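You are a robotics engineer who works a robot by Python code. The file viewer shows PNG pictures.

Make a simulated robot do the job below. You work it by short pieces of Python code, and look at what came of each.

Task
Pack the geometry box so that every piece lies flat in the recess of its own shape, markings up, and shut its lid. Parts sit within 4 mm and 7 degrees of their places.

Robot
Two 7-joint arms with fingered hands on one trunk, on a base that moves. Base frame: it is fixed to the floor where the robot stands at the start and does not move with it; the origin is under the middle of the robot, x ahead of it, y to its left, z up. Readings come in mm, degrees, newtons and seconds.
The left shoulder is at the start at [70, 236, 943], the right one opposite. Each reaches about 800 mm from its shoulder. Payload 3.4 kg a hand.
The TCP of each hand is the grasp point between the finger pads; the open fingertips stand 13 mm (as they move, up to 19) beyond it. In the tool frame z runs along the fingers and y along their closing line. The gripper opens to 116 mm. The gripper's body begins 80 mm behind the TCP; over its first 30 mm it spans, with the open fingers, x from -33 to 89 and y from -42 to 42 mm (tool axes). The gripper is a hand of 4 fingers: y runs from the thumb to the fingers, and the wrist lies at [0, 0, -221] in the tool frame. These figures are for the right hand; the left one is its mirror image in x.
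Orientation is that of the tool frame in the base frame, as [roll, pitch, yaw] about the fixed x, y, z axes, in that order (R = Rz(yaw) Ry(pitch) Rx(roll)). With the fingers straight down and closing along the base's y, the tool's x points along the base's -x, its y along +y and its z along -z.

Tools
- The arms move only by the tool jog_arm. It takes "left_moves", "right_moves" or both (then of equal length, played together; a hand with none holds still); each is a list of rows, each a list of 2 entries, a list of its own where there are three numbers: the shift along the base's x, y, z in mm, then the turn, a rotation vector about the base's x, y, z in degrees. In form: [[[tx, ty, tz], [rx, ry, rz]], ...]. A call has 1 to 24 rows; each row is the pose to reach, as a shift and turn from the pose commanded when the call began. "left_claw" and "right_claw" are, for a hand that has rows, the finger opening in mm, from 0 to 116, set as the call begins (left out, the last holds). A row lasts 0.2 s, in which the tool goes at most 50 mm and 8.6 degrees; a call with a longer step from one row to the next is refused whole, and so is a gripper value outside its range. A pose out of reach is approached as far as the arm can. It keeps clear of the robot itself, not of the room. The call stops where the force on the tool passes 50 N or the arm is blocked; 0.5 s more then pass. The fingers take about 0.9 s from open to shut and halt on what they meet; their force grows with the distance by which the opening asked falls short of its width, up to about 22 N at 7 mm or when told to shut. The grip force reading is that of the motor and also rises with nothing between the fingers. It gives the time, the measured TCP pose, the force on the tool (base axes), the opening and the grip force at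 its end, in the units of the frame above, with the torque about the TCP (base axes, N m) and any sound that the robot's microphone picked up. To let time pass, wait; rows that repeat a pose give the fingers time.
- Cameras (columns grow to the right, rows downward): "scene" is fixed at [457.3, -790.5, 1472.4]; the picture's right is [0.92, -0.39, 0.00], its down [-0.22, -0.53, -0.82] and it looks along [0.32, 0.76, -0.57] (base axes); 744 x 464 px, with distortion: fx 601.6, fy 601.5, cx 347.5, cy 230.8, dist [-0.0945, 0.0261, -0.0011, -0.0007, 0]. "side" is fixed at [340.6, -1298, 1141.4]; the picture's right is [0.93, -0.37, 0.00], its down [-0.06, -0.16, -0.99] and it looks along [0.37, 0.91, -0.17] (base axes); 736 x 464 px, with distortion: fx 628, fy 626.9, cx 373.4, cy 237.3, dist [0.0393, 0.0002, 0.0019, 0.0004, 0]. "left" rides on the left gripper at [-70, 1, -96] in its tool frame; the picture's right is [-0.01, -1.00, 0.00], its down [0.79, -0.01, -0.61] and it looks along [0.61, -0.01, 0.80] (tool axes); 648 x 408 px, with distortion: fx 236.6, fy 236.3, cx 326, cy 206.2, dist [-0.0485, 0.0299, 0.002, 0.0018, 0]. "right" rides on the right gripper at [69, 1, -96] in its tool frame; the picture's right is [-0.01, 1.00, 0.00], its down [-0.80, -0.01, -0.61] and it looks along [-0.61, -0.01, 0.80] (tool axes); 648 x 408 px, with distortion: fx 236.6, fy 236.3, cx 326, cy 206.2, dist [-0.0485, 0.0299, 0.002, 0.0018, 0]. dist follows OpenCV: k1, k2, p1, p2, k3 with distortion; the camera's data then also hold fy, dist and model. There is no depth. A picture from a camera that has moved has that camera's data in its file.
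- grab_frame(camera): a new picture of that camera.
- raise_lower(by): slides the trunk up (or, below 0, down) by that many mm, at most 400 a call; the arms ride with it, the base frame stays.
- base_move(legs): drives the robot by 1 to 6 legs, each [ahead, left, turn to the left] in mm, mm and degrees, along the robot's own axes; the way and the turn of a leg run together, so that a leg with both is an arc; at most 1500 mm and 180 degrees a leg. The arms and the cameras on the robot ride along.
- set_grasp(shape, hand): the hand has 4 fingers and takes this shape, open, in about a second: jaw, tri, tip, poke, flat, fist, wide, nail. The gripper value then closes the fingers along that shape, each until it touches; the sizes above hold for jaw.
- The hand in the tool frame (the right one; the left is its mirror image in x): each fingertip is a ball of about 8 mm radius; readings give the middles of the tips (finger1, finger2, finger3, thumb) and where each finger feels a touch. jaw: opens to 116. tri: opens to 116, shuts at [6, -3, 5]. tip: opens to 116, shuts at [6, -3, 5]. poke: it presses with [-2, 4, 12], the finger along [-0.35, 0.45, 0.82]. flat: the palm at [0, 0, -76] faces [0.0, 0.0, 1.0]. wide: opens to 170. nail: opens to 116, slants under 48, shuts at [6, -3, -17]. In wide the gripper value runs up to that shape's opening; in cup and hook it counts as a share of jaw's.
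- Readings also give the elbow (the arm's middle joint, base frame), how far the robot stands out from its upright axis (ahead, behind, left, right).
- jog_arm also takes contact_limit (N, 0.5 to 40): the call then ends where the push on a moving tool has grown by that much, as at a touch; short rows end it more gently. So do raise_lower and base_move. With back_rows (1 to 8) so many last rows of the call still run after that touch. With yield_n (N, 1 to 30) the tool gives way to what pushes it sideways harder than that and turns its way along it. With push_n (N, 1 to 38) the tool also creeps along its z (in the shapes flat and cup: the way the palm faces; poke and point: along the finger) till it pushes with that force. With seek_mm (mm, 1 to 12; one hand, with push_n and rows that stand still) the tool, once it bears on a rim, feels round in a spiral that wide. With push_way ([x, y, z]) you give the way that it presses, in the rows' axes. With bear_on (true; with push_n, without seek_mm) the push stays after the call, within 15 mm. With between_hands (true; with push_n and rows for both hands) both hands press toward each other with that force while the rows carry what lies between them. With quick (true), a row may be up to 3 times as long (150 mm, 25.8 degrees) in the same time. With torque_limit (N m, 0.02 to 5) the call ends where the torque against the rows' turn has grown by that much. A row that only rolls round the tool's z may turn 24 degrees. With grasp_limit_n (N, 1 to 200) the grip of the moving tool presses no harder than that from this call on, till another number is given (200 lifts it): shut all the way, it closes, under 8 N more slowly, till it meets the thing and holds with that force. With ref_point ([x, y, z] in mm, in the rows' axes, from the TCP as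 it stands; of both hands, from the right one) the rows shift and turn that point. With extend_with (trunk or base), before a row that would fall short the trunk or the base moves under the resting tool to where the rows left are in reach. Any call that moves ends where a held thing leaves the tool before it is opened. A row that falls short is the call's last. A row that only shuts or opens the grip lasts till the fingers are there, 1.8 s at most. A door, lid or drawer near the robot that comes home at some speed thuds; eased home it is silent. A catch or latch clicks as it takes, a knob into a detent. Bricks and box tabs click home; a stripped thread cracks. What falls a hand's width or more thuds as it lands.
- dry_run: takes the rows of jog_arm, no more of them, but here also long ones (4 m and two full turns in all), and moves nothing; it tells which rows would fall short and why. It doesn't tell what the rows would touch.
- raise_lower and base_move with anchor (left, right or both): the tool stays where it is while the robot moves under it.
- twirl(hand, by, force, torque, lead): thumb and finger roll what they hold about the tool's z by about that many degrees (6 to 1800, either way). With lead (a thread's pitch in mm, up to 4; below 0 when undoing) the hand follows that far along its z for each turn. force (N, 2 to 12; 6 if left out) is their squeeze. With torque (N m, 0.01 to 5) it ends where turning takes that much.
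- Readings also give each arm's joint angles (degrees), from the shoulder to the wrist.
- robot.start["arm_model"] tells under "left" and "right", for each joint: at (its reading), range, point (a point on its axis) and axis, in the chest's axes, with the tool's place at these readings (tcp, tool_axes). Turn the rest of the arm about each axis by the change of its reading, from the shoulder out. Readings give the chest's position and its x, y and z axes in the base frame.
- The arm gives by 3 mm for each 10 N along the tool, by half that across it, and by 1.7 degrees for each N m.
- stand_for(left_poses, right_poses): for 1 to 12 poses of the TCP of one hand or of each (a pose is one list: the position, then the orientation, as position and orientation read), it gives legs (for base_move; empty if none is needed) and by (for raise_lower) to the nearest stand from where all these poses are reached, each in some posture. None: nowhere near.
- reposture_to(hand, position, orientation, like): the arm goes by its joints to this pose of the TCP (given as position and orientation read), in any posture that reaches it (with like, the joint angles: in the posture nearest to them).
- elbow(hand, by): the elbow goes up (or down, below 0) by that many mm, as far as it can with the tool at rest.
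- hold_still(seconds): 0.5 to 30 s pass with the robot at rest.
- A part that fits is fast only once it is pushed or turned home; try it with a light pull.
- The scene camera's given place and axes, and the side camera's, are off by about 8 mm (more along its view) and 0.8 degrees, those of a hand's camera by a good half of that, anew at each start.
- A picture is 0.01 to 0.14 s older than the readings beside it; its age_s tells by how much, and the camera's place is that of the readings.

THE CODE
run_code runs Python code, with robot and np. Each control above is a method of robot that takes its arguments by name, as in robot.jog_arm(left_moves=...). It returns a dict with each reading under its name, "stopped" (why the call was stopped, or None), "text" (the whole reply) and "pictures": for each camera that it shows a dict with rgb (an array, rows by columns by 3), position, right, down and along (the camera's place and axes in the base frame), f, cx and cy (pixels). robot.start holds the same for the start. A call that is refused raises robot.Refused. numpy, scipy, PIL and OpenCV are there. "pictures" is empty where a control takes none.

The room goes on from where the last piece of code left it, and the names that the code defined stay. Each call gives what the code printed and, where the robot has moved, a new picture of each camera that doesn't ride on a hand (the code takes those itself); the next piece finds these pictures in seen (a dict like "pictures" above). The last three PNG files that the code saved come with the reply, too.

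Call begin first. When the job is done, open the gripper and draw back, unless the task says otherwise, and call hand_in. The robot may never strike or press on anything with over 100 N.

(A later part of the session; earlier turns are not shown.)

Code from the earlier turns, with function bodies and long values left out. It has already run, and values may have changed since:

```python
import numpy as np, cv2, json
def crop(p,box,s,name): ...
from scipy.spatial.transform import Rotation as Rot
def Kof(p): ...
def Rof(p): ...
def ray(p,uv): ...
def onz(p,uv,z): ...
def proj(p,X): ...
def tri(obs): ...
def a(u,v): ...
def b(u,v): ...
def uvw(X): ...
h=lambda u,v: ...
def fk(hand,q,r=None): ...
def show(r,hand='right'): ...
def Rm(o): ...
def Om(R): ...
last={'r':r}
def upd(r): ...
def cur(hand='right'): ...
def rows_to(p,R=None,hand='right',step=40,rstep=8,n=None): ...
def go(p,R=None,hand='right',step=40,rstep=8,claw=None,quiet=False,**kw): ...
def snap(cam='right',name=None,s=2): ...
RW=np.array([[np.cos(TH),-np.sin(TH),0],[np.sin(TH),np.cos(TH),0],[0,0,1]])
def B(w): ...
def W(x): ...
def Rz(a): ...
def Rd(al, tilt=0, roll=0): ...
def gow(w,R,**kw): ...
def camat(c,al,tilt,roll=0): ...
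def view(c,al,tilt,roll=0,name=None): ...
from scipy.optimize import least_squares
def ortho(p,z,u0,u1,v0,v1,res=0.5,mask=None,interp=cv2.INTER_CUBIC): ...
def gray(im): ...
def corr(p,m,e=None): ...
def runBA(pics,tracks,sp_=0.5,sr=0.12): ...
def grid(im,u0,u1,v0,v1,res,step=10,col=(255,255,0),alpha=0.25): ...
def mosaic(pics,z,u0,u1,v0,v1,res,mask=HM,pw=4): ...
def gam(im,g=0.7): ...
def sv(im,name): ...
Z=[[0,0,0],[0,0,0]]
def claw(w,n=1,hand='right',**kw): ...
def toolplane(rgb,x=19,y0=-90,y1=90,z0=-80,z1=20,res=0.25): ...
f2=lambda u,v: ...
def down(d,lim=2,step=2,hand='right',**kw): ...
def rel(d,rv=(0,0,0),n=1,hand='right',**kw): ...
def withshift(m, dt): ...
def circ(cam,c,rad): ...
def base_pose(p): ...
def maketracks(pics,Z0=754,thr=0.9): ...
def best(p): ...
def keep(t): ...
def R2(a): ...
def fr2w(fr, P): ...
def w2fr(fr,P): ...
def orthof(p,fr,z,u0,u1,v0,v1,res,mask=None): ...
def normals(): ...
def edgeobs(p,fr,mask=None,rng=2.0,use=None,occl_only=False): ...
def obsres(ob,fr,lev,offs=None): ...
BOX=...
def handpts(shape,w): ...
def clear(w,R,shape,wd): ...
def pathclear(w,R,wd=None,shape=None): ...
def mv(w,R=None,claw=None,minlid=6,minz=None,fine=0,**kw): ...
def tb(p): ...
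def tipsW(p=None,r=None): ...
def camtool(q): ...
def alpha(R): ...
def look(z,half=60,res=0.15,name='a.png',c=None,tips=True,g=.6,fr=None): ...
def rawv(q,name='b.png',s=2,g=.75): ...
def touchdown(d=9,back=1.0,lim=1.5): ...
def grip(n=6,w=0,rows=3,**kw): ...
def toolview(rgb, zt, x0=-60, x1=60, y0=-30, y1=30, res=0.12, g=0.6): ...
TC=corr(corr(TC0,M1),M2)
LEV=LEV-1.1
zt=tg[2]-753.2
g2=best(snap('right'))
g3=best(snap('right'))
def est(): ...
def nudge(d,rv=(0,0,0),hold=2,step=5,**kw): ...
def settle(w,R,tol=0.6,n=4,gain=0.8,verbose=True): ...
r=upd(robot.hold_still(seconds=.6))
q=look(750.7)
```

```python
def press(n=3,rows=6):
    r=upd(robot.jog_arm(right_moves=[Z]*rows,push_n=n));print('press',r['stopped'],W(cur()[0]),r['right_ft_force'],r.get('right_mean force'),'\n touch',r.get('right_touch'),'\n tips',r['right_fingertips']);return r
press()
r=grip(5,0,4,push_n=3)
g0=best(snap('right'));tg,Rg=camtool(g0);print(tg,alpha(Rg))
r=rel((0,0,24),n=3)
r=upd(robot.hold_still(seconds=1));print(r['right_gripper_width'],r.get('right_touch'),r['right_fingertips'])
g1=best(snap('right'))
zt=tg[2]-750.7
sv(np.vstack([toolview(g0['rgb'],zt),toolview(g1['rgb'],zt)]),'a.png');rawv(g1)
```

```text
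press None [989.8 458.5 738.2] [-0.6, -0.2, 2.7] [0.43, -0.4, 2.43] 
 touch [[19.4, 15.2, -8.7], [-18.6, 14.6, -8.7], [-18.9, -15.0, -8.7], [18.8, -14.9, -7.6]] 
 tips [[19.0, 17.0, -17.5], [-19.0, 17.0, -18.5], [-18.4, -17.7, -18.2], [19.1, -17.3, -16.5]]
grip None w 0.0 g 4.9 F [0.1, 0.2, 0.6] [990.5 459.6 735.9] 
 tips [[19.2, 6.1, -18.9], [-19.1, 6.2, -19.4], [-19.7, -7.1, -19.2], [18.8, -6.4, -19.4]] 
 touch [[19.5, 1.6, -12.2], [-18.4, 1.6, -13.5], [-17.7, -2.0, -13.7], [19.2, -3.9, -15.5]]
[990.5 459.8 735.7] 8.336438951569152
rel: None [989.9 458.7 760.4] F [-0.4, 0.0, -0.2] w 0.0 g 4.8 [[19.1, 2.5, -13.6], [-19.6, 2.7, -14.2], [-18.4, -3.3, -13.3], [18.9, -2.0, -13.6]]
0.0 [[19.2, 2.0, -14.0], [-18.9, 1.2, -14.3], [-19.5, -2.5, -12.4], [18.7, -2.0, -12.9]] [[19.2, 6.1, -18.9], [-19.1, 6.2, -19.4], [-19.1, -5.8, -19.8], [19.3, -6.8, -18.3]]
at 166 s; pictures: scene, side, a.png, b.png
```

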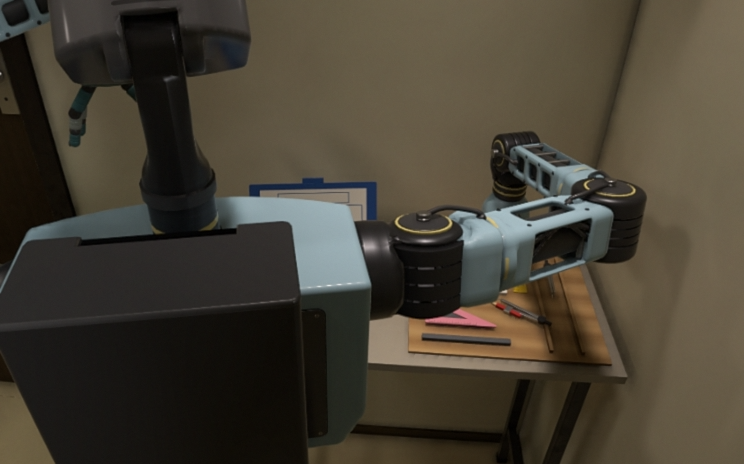

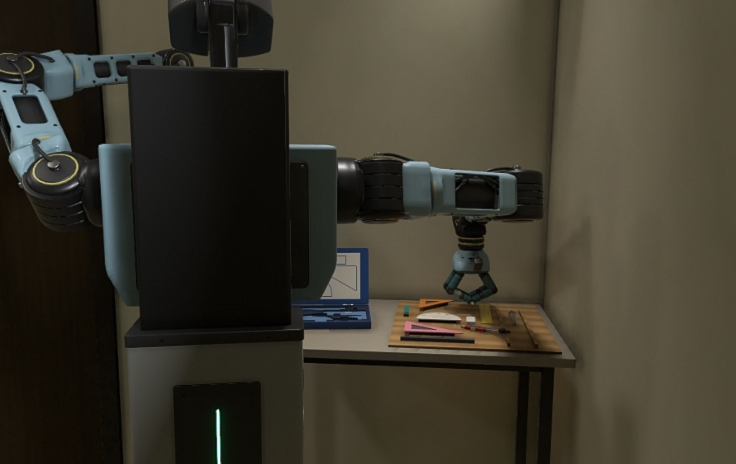

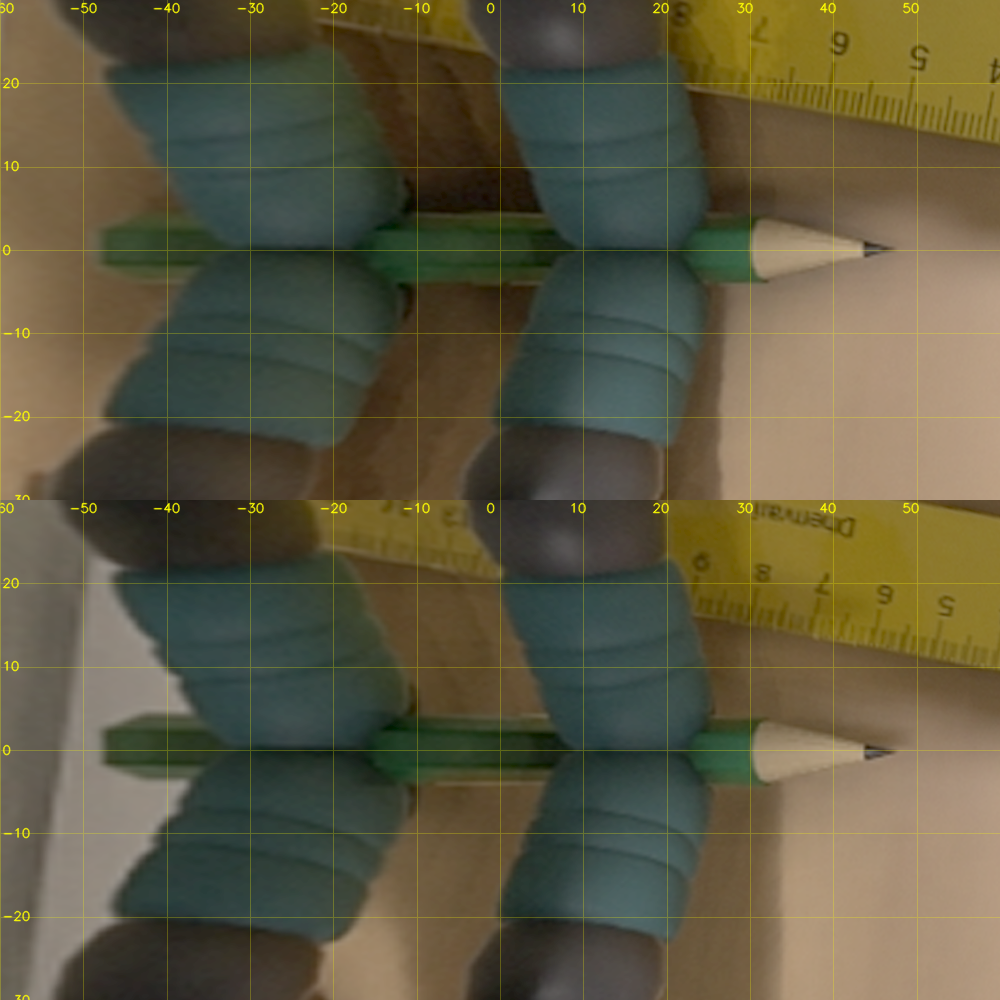

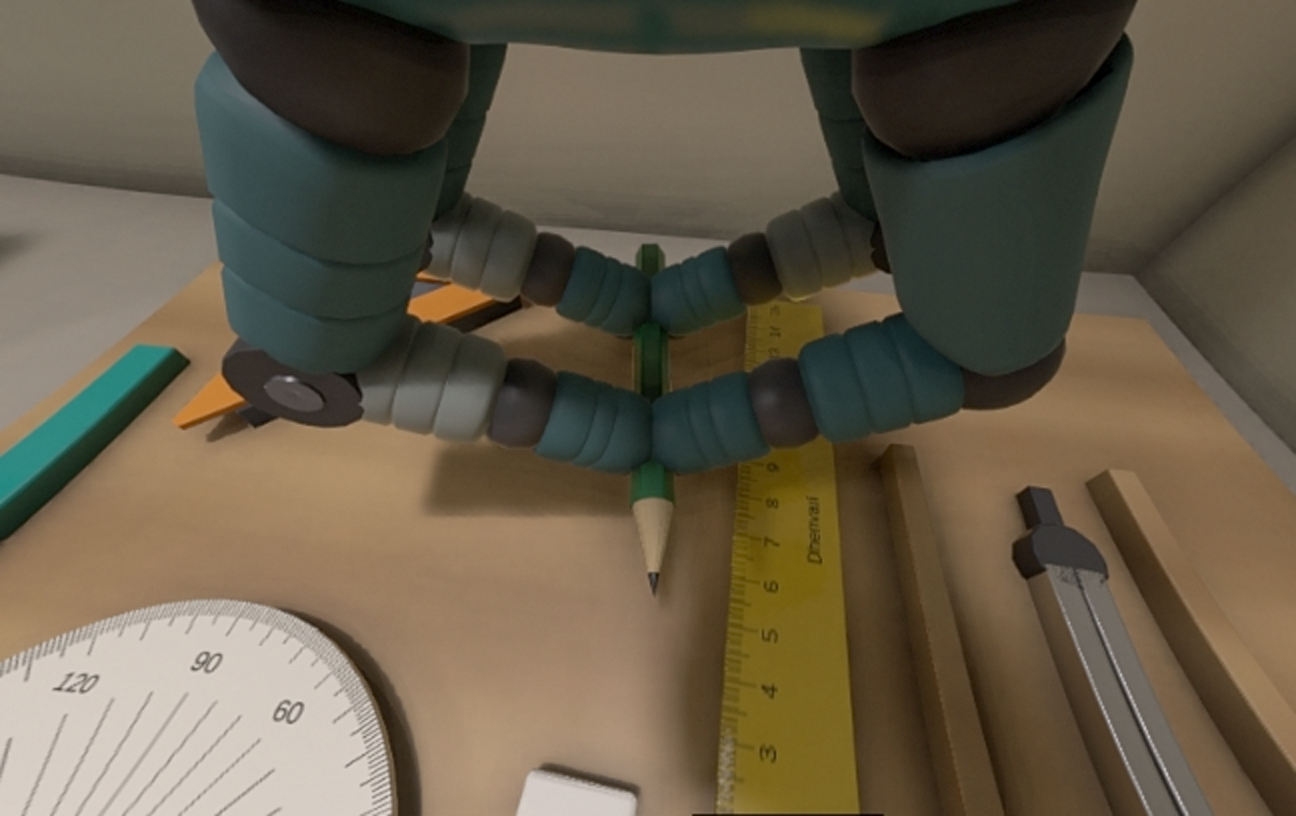

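```python
def handmask(extra=None):
    r=last['r'];H=handpts(r['right_shape'],r['right_gripper_width']);m=np.zeros((408,648),np.uint8)
    for x,y,z,rad in H[H[:,2]>-95]:
        if z<-85: continue
        c=np.clip(circ(TC,(x,y,z),rad+2.5),-2000,2000);cv2.fillConvexPoly(m,cv2.convexHull(c.astype(np.int32)),1)
    m[345:]=1;m[:3]=1
    if extra is not None:
        c=proj(TC,np.array(extra,float));cv2.fillConvexPoly(m,cv2.convexHull(c.astype(np.int32)),1)
    return m==0
COVER=set()
def okseg(n): return not any(n.startswith(c) for c in COVER)
def locate(q,extra=None,fr0=None,rngs=(2.5,1.3),verbose=True):
    # returns the camera corrected so that the box lies at BOX, and the apparent box frame
    m=handmask(extra);fr=np.array(BOX if fr0 is None else fr0,float);e=np.zeros(3);c0=W(q['position'])
    def apply(ob,e):
        Rr_=Rot.from_rotvec(np.radians([e[1],e[2],0])).as_matrix()
        return [(o[0],o[1],o[2]+[0,0,e[0]],Rr_@o[3],o[4]) for o in ob]
    for rng in rngs:
        ob=edgeobs(q,fr,m,rng,okseg)
        def f(x):
            r_,w_=obsres(apply(ob,x[3:]),x[:3],LEV);return np.r_[r_*np.minimum(w_,1.3)/0.2,x[3]/0.45,x[4:]/0.1,(x[:3]-fr)/[5,5,2]]
        so=least_squares(f,np.r_[fr,e],loss='cauchy');fr=so.x[:3];e=so.x[3:]
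    C=np.linalg.inv(so.jac.T@so.jac);sd=np.sqrt(np.diag(C))
    q2=dict(q);Rw=Rot.from_rotvec(B(np.radians([e[1],e[2],0]))).as_matrix();q2['position']=q['position']+[0,0,e[0]];q2['right'],q2['down'],q2['along']=Rof(q)@Rw.T
    if verbose: print('  box seen at',fr.round(2).tolist(),'n',len(ob),'inl',int((abs(so.fun[:len(ob)])<1.5).sum()),'e',e.round(2).tolist(),'sd',sd[:3].round(2).tolist())
    return q2,fr
def toolinbox(q,fr):
    t,R=camtool(q);return w2fr(fr,t),Rz(-fr[2])@RW.T@R   # position, rotation (tool->box axes)
REC={'pencil':[(-94.9,-46.4),(-0.9,-46.4),(-0.9,-35.7),(-94.9,-35.7)],'lead':[(23.8,-49),(100,-49),(100,-34.8),(23.8,-34.8)],'eraser':[(51.5,27.3),(91.65,27.3),(91.65,48.5),(51.5,48.5)],
'divider':[(-9.3,-7.6),(8.5,-12.6),(100.6,-7.6),(100.6,0),(8.5,4.6),(-9.3,-0.6)],'compass':[(-99.9,26.1),(-81,20.8),(14.6,19.9),(14.2,41.3),(-17,48.8),(-39,48.5),(-99.9,33)],
'ruler':[(-81.5,32.65),(80.5,32.65),(80.5,59.6),(-81.5,59.6)],'orange':[(-111.5,29.7),(-111.5,-52.5),(-107.5,-53.6),(-28.3,25.7),(-29.4,29.7)],'pink':[(110.7,29.7),(-12,29.7),(-12.7,25.2),(107,-43.5),(110.7,-41.5)],
'prot':[(-57.3,-59.1),(41,-59.1)]+[(-8.2+49.2*np.cos(t),-52+49.2*np.sin(t)) for t in np.linspace(0,np.pi,25)]}
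def boxview(q,fr,z,bb,recs=None,name='a.png',g=.6,polys=()):
    im=grid(gam(orthof(q,fr,z,*bb),g),*bb,alpha=0.15)
    for P,col in [(REC[n],(255,40,40)) for n in (recs if recs is not None else REC)]+[(P,(0,255,0)) for P in polys]:
        P=np.array(P)[:,:2];pts=np.c_[(P[:,0]-bb[0])/bb[4],(bb[3]-P[:,1])/bb[4]]
        cv2.polylines(im,[np.round(pts*16).astype(np.int32)],True,col,1,cv2.LINE_AA,4)
    if name: sv(im,name)
    return im
def bx(x,y,z): return fr2w(BOX,[x,y,z])
def Rb(al,tilt=0,roll=0): return Rd(al+BOX[2],tilt,roll)
mv((985,440,800),Rd(8),step=20)
mv((860,320,800),Rb(90),step=25,rstep=6)
mv(bx(-49.8,-41.2,790),Rb(90),step=25)
mv(bx(-49.8,-41.2,756),Rb(90),step=10)
upd(robot.hold_still(seconds=.5))
EX=[(x,y,-15) for x in(-52,52) for y in(-6,6)]
t,R,q=est();q,fr=locate(q,EX);tb_,Rb_=toolinbox(q,fr);print(tb_,Rot.from_matrix(Rb_).as_euler('xyz',degrees=True))
boxview(q,fr,LEV[0],(-115,45,-70,30,0.12),name='a.png');boxview(q,fr,tb_[2]+15,(-115,15,-65,-15,0.1),['pencil'],name='b.png');rawv(q,'c.png')
```

```text
at [986.  441.1 799.6] err [ 1.   1.1 -0.4] rot [-0.   0.1 -0.2] clr [167.  29. 771.] elb u 1059 q7 102 F [-1.2, -0.3, 0.0] w 0.0
at [860.  321.2 799.9] err [-0.   1.2 -0.1] rot [ 0.   0.  -0.2] clr [116.  46. 810.] elb u 1076 q7 44 F [-0.1, 0.1, 0.1] w 0.0
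at [604.1 310.9 791.5] err [-0.2  1.1  1.5] rot [ 0.  -0.2 -0.2] clr [ 71. 169. 800.] elb u 908 q7 82 F [0.2, 0.4, 0.4] w 0.0
at [606.7 308.1 755.1] err [ 2.3 -1.7 -0.9] rot [-0.2 -0.1  0.3] clr [ 58. 179. 766.] elb u 907 q7 81 F [-0.4, 0.5, 0.1] w 0.0
  box seen at [647.98, 357.26, 8.06] n 25 inl 25 e [-0.08, -0.0, -0.01] sd [0.19, 0.17, 0.1]
[-48.  -42.8 755.8] [179.8  -0.1   0.4]
at 176 s; pictures: scene, side, a.png, b.png, c.png
```

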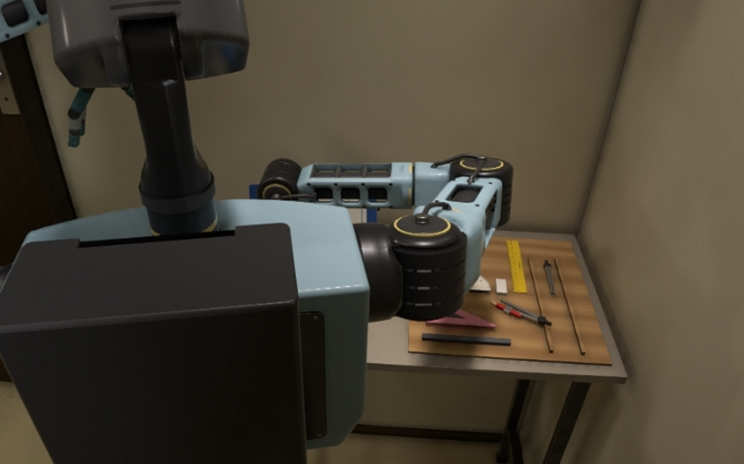

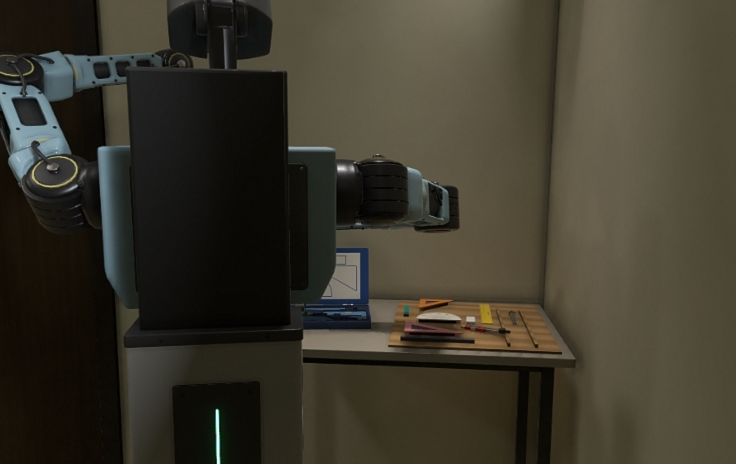

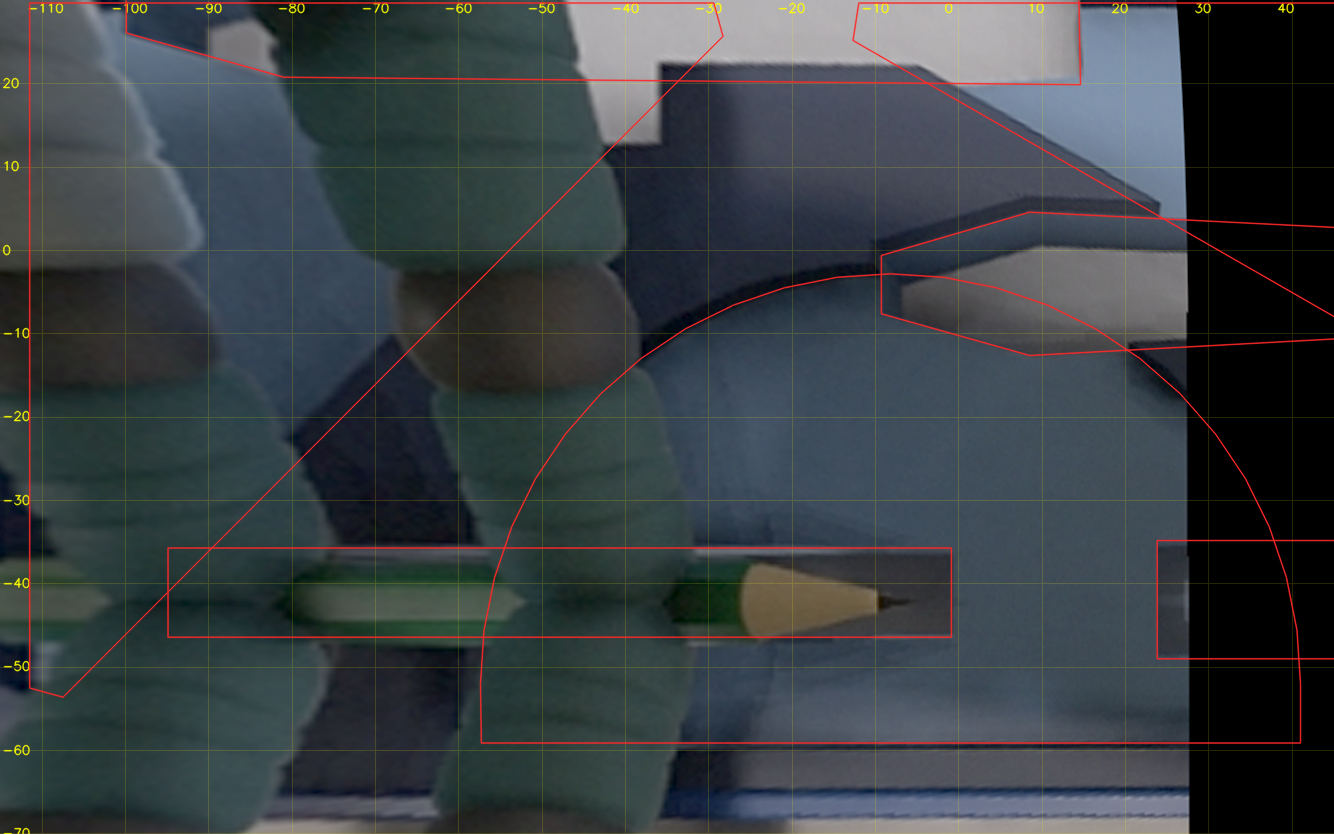

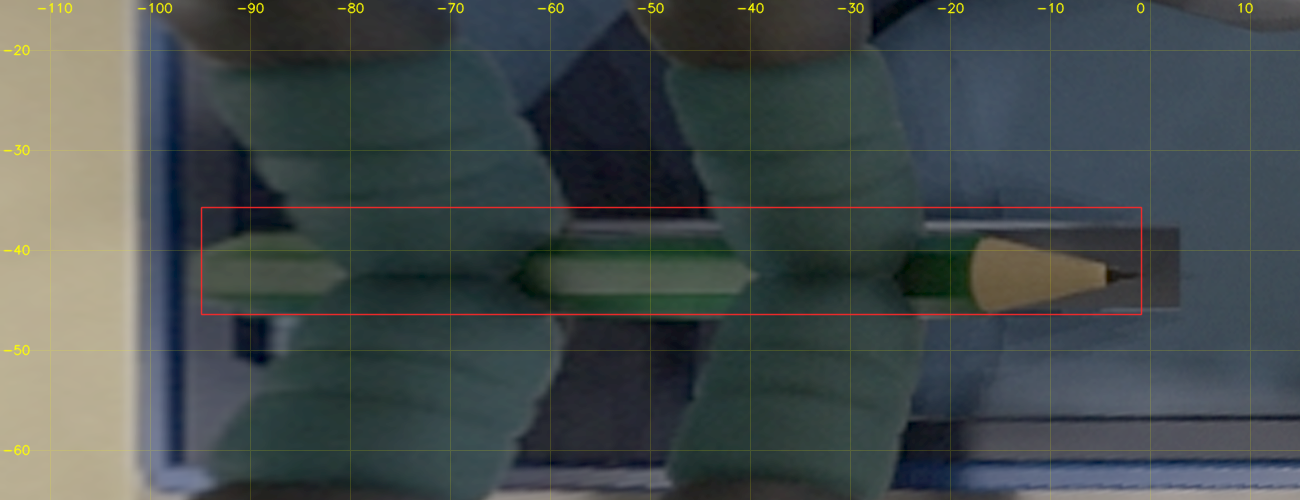

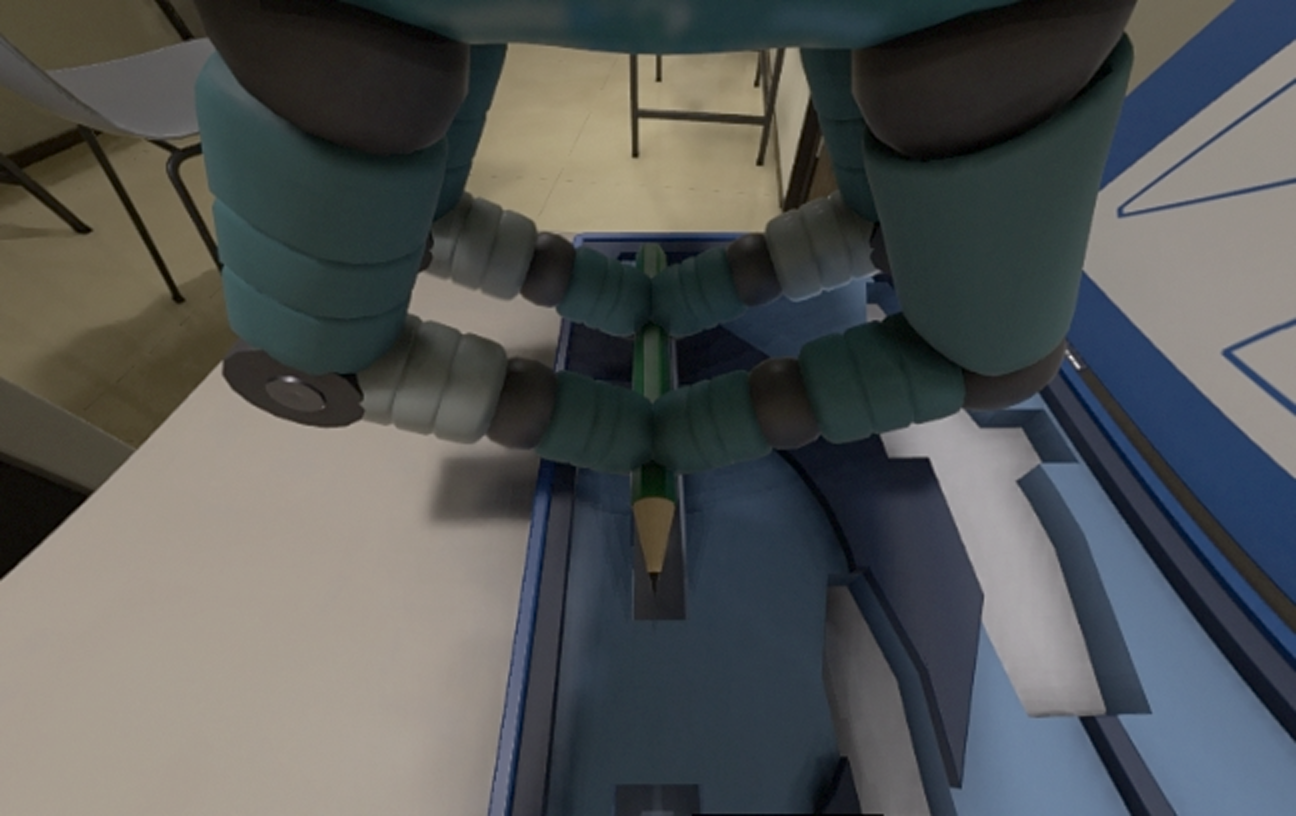

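```python
def Rbox(al,tilt=0,roll=0): return RW.T@Rd(al,tilt,roll)   # tool->box axes
def servo(pb,Rt,extra=None,tol=(0.5,0.4,0.6),rtol=0.35,n=8,gain=0.7,about=None):
    pb=np.array(pb,float)
    for k in range(n+1):
        t,R,q=est();q,fr=locate(q,extra,verbose=(k==0));p_,R_=toolinbox(q,fr)
        e=pb-p_;er=Rot.from_matrix(Rt@R_.T).as_rotvec(degrees=True)
        print('  servo',p_,'e',e.round(2).tolist(),'er',er.round(2).tolist(),'F',last['r']['right_ft_force'])
        if ((np.abs(e)<tol).all() and abs(er[2])<rtol and np.abs(er[:2]).max()<0.7) or k==n: break
        g=1.0 if np.linalg.norm(e)>3 else gain
        r=nudge(Rz(fr[2])@e*g,Rz(fr[2])@er*gain)
        if r['stopped']: print(r['stopped']);break
    return q,fr,p_,R_
q,fr,p_,R_=servo((-49.6,-41.25,749.2),Rbox(90),EX)
boxview(q,fr,p_[2]+15,(-115,15,-65,-15,0.1),['pencil'],name='b.png');
```

```text
box seen at [647.99, 357.26, 8.06] n 25 inl 25 e [-0.08, -0.0, -0.01] sd [0.19, 0.17, 0.1]
  servo [-48.  -42.8 755.8] e [-1.56, 1.53, -6.63] er [0.19, 0.11, -0.44] F [0.3, -0.7, 0.3]
  servo [-49.5 -40.9 747.6] e [-0.12, -0.36, 1.6] er [-0.2, -0.11, -0.04] F [-1.0, 0.2, 0.3]
  servo [-49.8 -41.1 749. ] e [0.17, -0.19, 0.24] er [-0.13, -0.12, -0.1] F [0.0, 1.5, 0.4]
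at 178 s; pictures: scene, side, b.png
```

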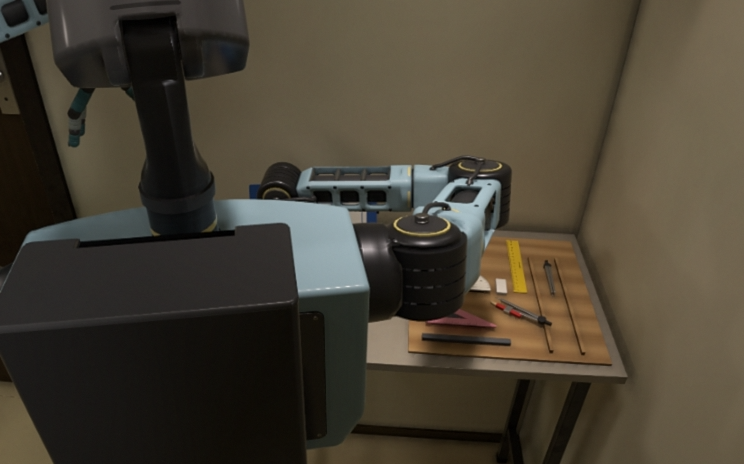

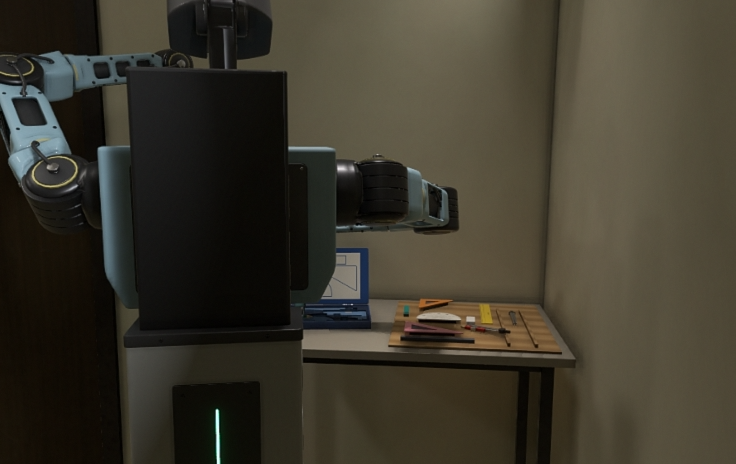

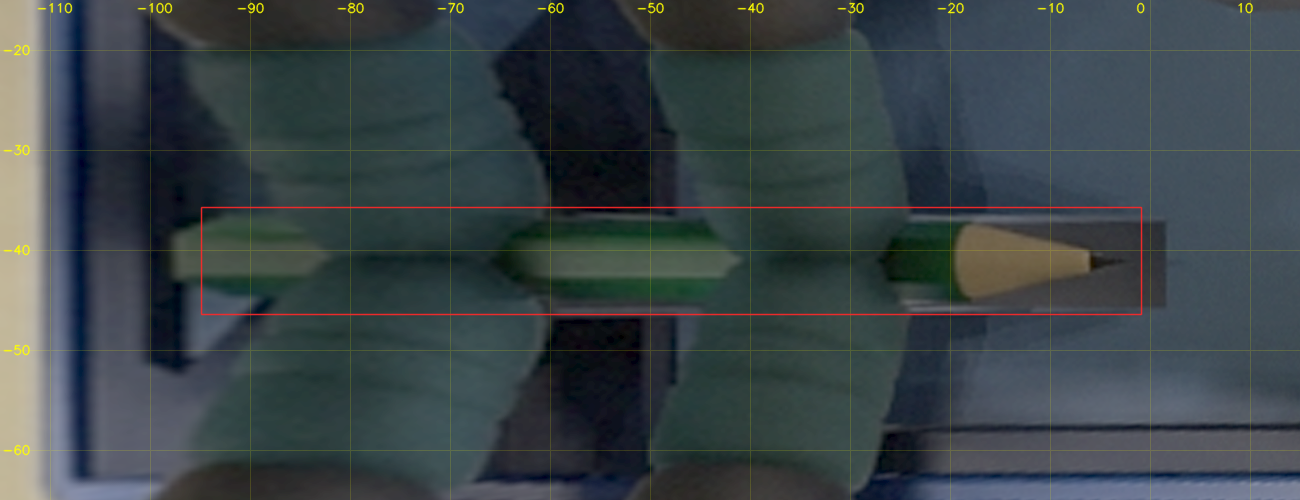

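```python
r=claw(11,3);print(r['right_gripper_width'],r['right_ft_force'],r.get('right_touch'),[l for l in r['text'].split('\n') if 'sound' in l or 'hear' in l])
t,R,q1=est()
rel((0,0,25),n=3)
claw(40,2)
t,R,q=est();q,fr=locate(q)
boxview(q,fr,750,(-115,15,-70,-10,0.1),['pencil'],name='a.png');rawv(q1,'b.png');rawv(q,'c.png')
```

```text
11.0 [0.2, 0.5, 0.1] None []
rel: None [604.1 308.3 774.6] F [-0.8, -0.1, 0.1] w 11.0 g 0.0 
  box seen at [647.7, 356.7, 8.17] n 38 inl 38 e [-0.16, -0.09, -0.04] sd [0.2, 0.25, 0.07]
at 181 s; pictures: scene, side, a.png, b.png, c.png
```

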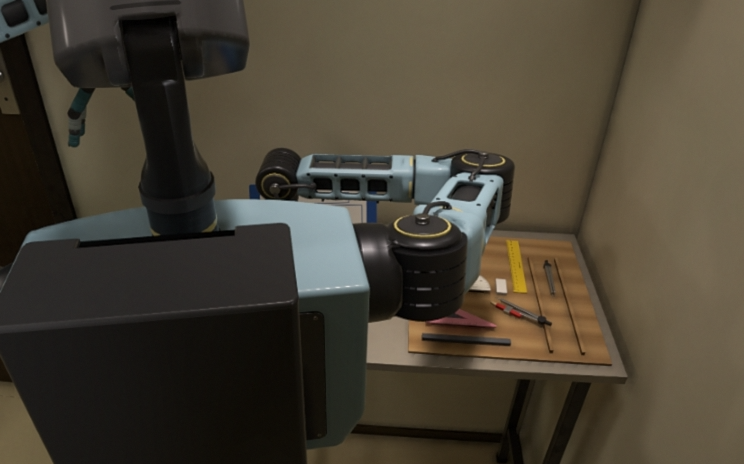

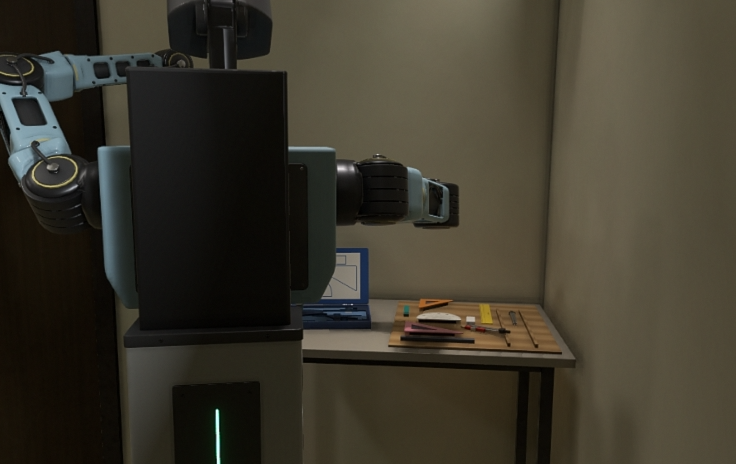

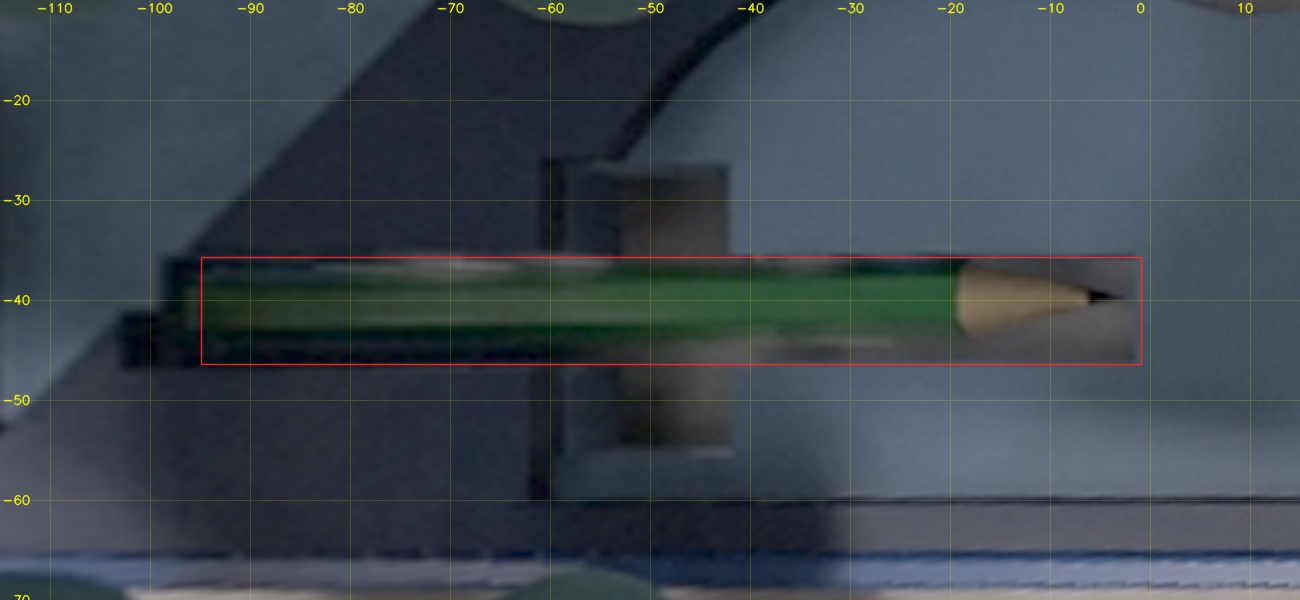

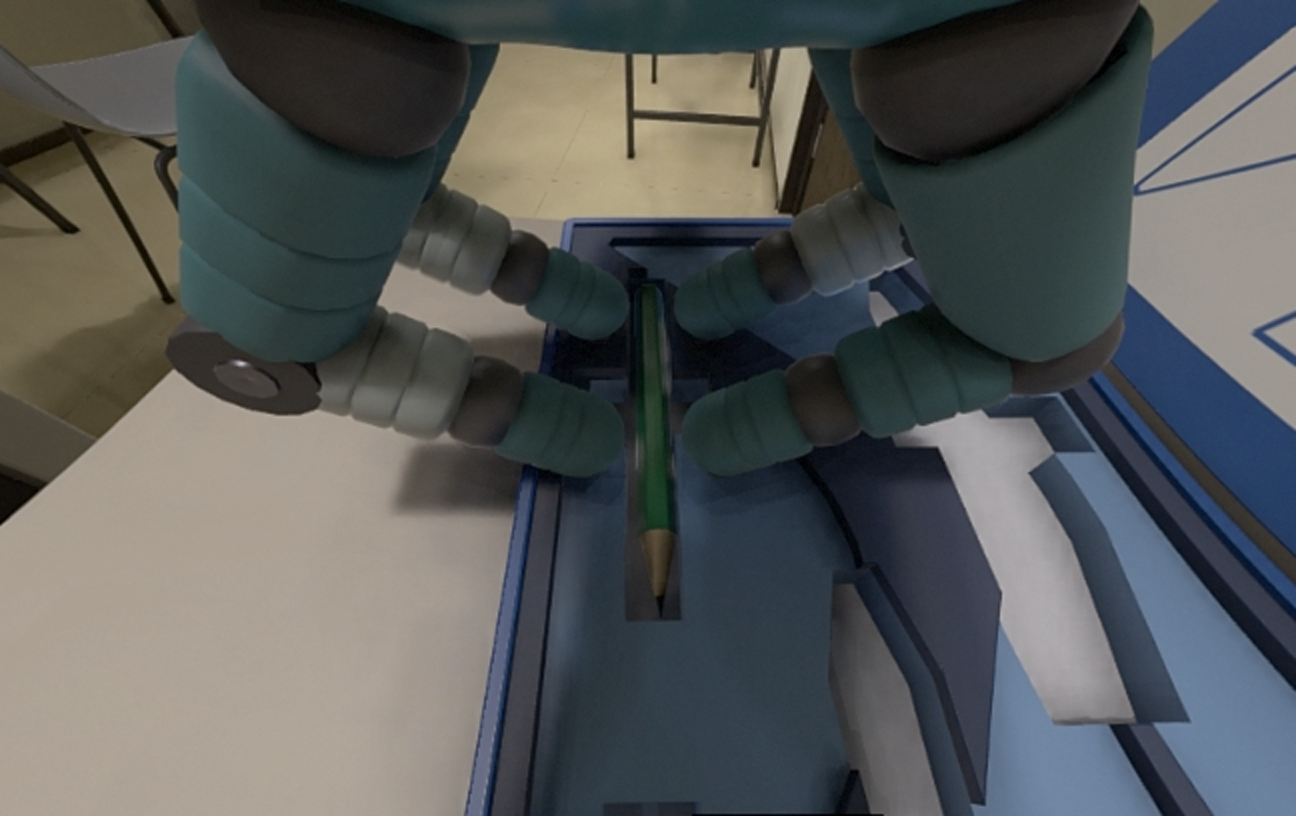

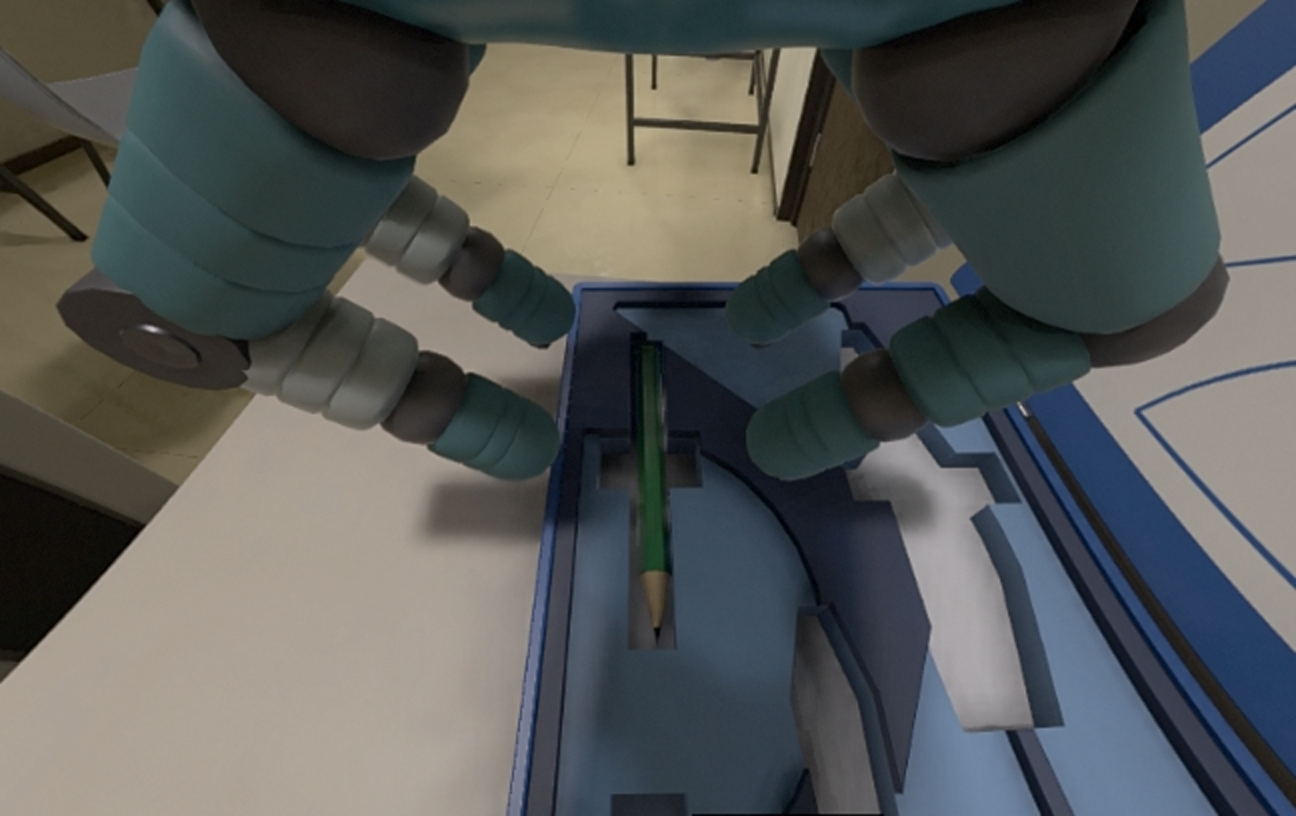

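```python
mv(bx(-40,-45,810),Rb(90),claw=16)
mv((845,330,810),Rd(1.5))
mv((845,429.7,765),Rd(1.5))
t,R,q=settle((845,429.7,755),Rd(1.5),n=2)
q=look(753.2);rawv(q)
```

```text
at [616.9 306.6 809.1] err [ 2.3 -0.9 -0.9] rot [-0.4  0.2 -0.1] clr [ 60. 171. 781.] elb u 919 q7 81 F [0.4, -0.4, 0.6] w 19.0
at [841.8 333.5 809.1] err [-3.2  3.5 -0.9] rot [-0.5 -0.3  0.3] clr [ 76. 157. 818.] elb u 1070 q7 142 F [-0.5, 0.2, 0.7] w 16.2
at [845.4 426.8 766. ] err [ 0.4 -2.9  1. ] rot [-0.   0.1 -0.1] clr [ 23.  57. 774.] elb u 1029 q7 132 F [0.0, 1.5, 0.7] w 16.2
  settle [845.2 427.9 766.2] e [ -0.2   1.8 -11.2] er [-0.  -0.2  0.1]
  settle [843.9 429.5 756.6] e [ 1.1  0.2 -1.6] er [ 0.  -0.3  0.1]
  settle [845.9 430.3 755.1] e [-0.9 -0.6 -0.1] er [0.  0.2 0.1]
tool by camera [845.9 430.3 755.1] alpha 1.38
at 189 s; pictures: scene, side, a.png, b.png
```

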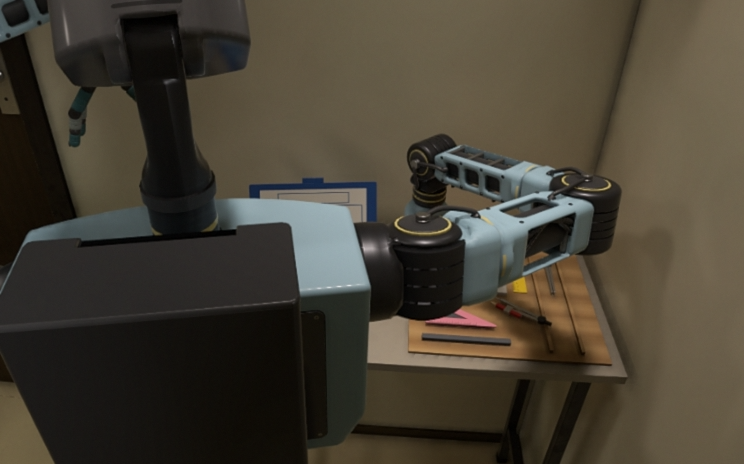

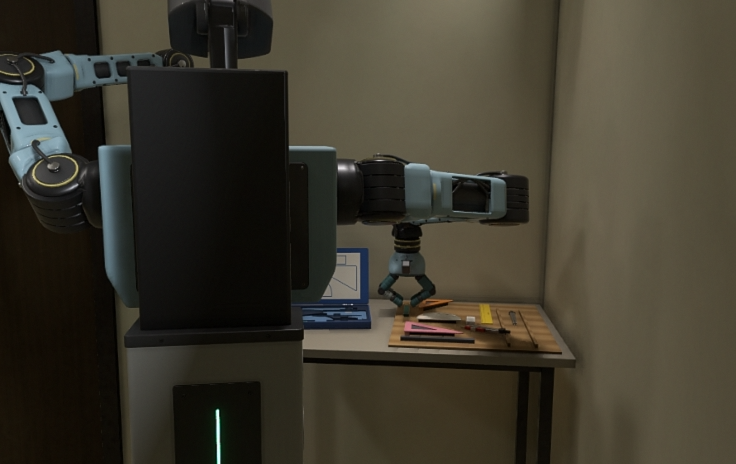

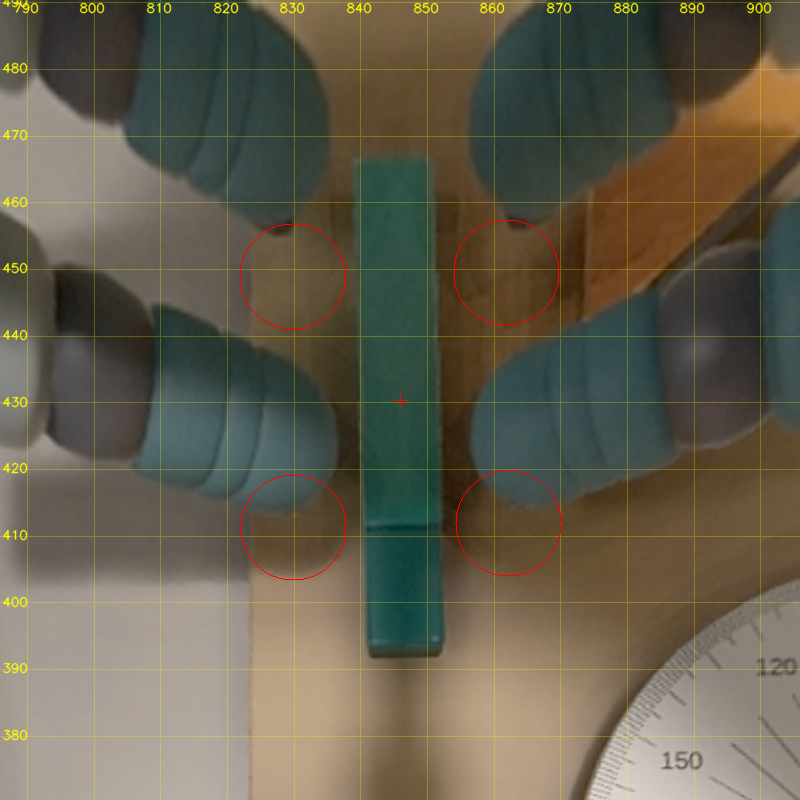

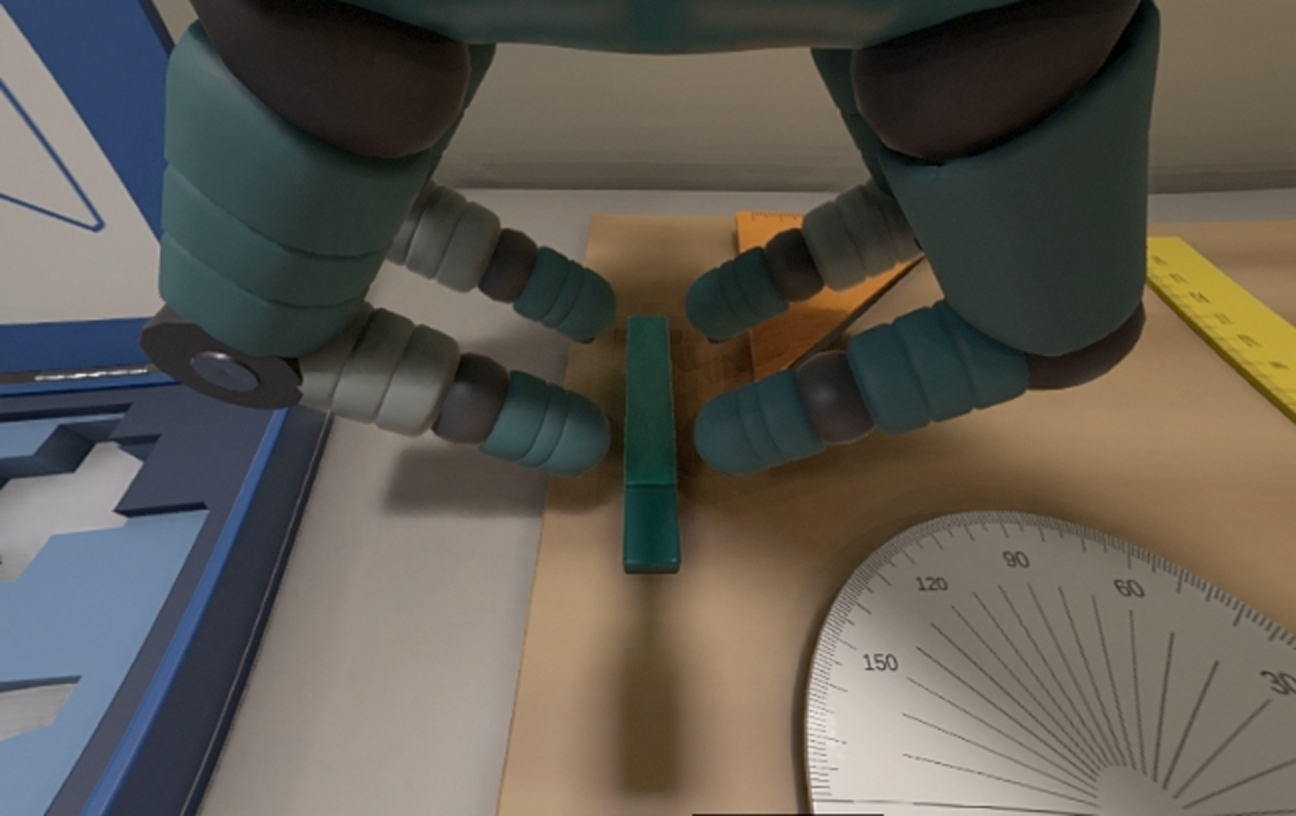

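```python
t,R,q=settle((844.5,429.5,743.5),Rd(1.5),n=2,tol=0.9)
nudge((841-t[0],0,741.5-t[2]),step=1.5)
t,R,q=est();print(t)
r=down(3.5,2.5,1)
press()
qa=look(753.2,name='c.png')
r=grip(5,0,4,push_n=3)
g0=best(snap('right'));tg,Rg=camtool(g0);print(tg,alpha(Rg))
r=rel((0,0,24),n=3)
r=upd(robot.hold_still(seconds=1));print(r['right_gripper_width'],r.get('right_touch'),r['right_fingertips'])
g1=best(snap('right'))
zt=tg[2]-753.2
sv(np.vstack([toolview(g0['rgb'],zt),toolview(g1['rgb'],zt)]),'a.png');rawv(g1)
```

```text
settle [845.9 430.3 755.1] e [ -1.4  -0.8 -11.6] er [0.  0.2 0.1]
  settle [845.4 429.3 745.5] e [-0.9  0.2 -2. ] er [0.1 0.2 0.1]
  settle [844.4 430.6 743.7] e [ 0.1 -1.1 -0.2] er [ 0.2 -0.4 -0.3]
[839.6 429.7 743. ]
down: None [840.5 428.1 738.7] F [-0.2, -0.7, -0.8] T [0.01, 0.0, -0.03] w 16.2
press None [840.5 429.4 738.2] [-0.1, -1.0, 3.2] [0.49, -0.03, 1.59] 
 touch [None, None, [-18.8, -12.8, -8.8], [19.3, -13.4, -9.2]] 
 tips [[18.4, 16.6, -17.9], [-18.9, 15.6, -18.2], [-19.1, -16.5, -17.6], [18.9, -15.9, -18.0]]
tool by camera [839.7 429.5 737.4] alpha 1.83
grip None w 8.7 g 5.7 F [-0.6, -1.0, 0.8] [839.6 429.  737.2] 
 tips [[19.4, 11.7, -18.2], [-19.4, 12.2, -18.6], [-18.9, -11.9, -18.1], [19.4, -11.3, -17.0]] 
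 touch [[19.5, 6.3, -15.5], [-19.1, 6.3, -16.1], [-18.6, -6.4, -16.3], [18.4, -6.3, -16.1]]
[839.7 428.7 737. ] 1.9016588904242713
rel: None [841.1 428.  761.5] F [0.9, 0.3, 1.0] w 8.4 g 4.5 [[18.3, 5.7, -15.1], [-19.1, 6.1, -16.1], [-19.4, -6.2, -16.1], [19.0, -6.0, -14.4]]
0.0 None [[19.0, 6.9, -18.6], [-18.8, 6.8, -17.7], [-19.1, -7.1, -18.4], [19.1, -7.5, -16.2]]
at 198 s; pictures: scene, side, c.png, a.png, b.png
```

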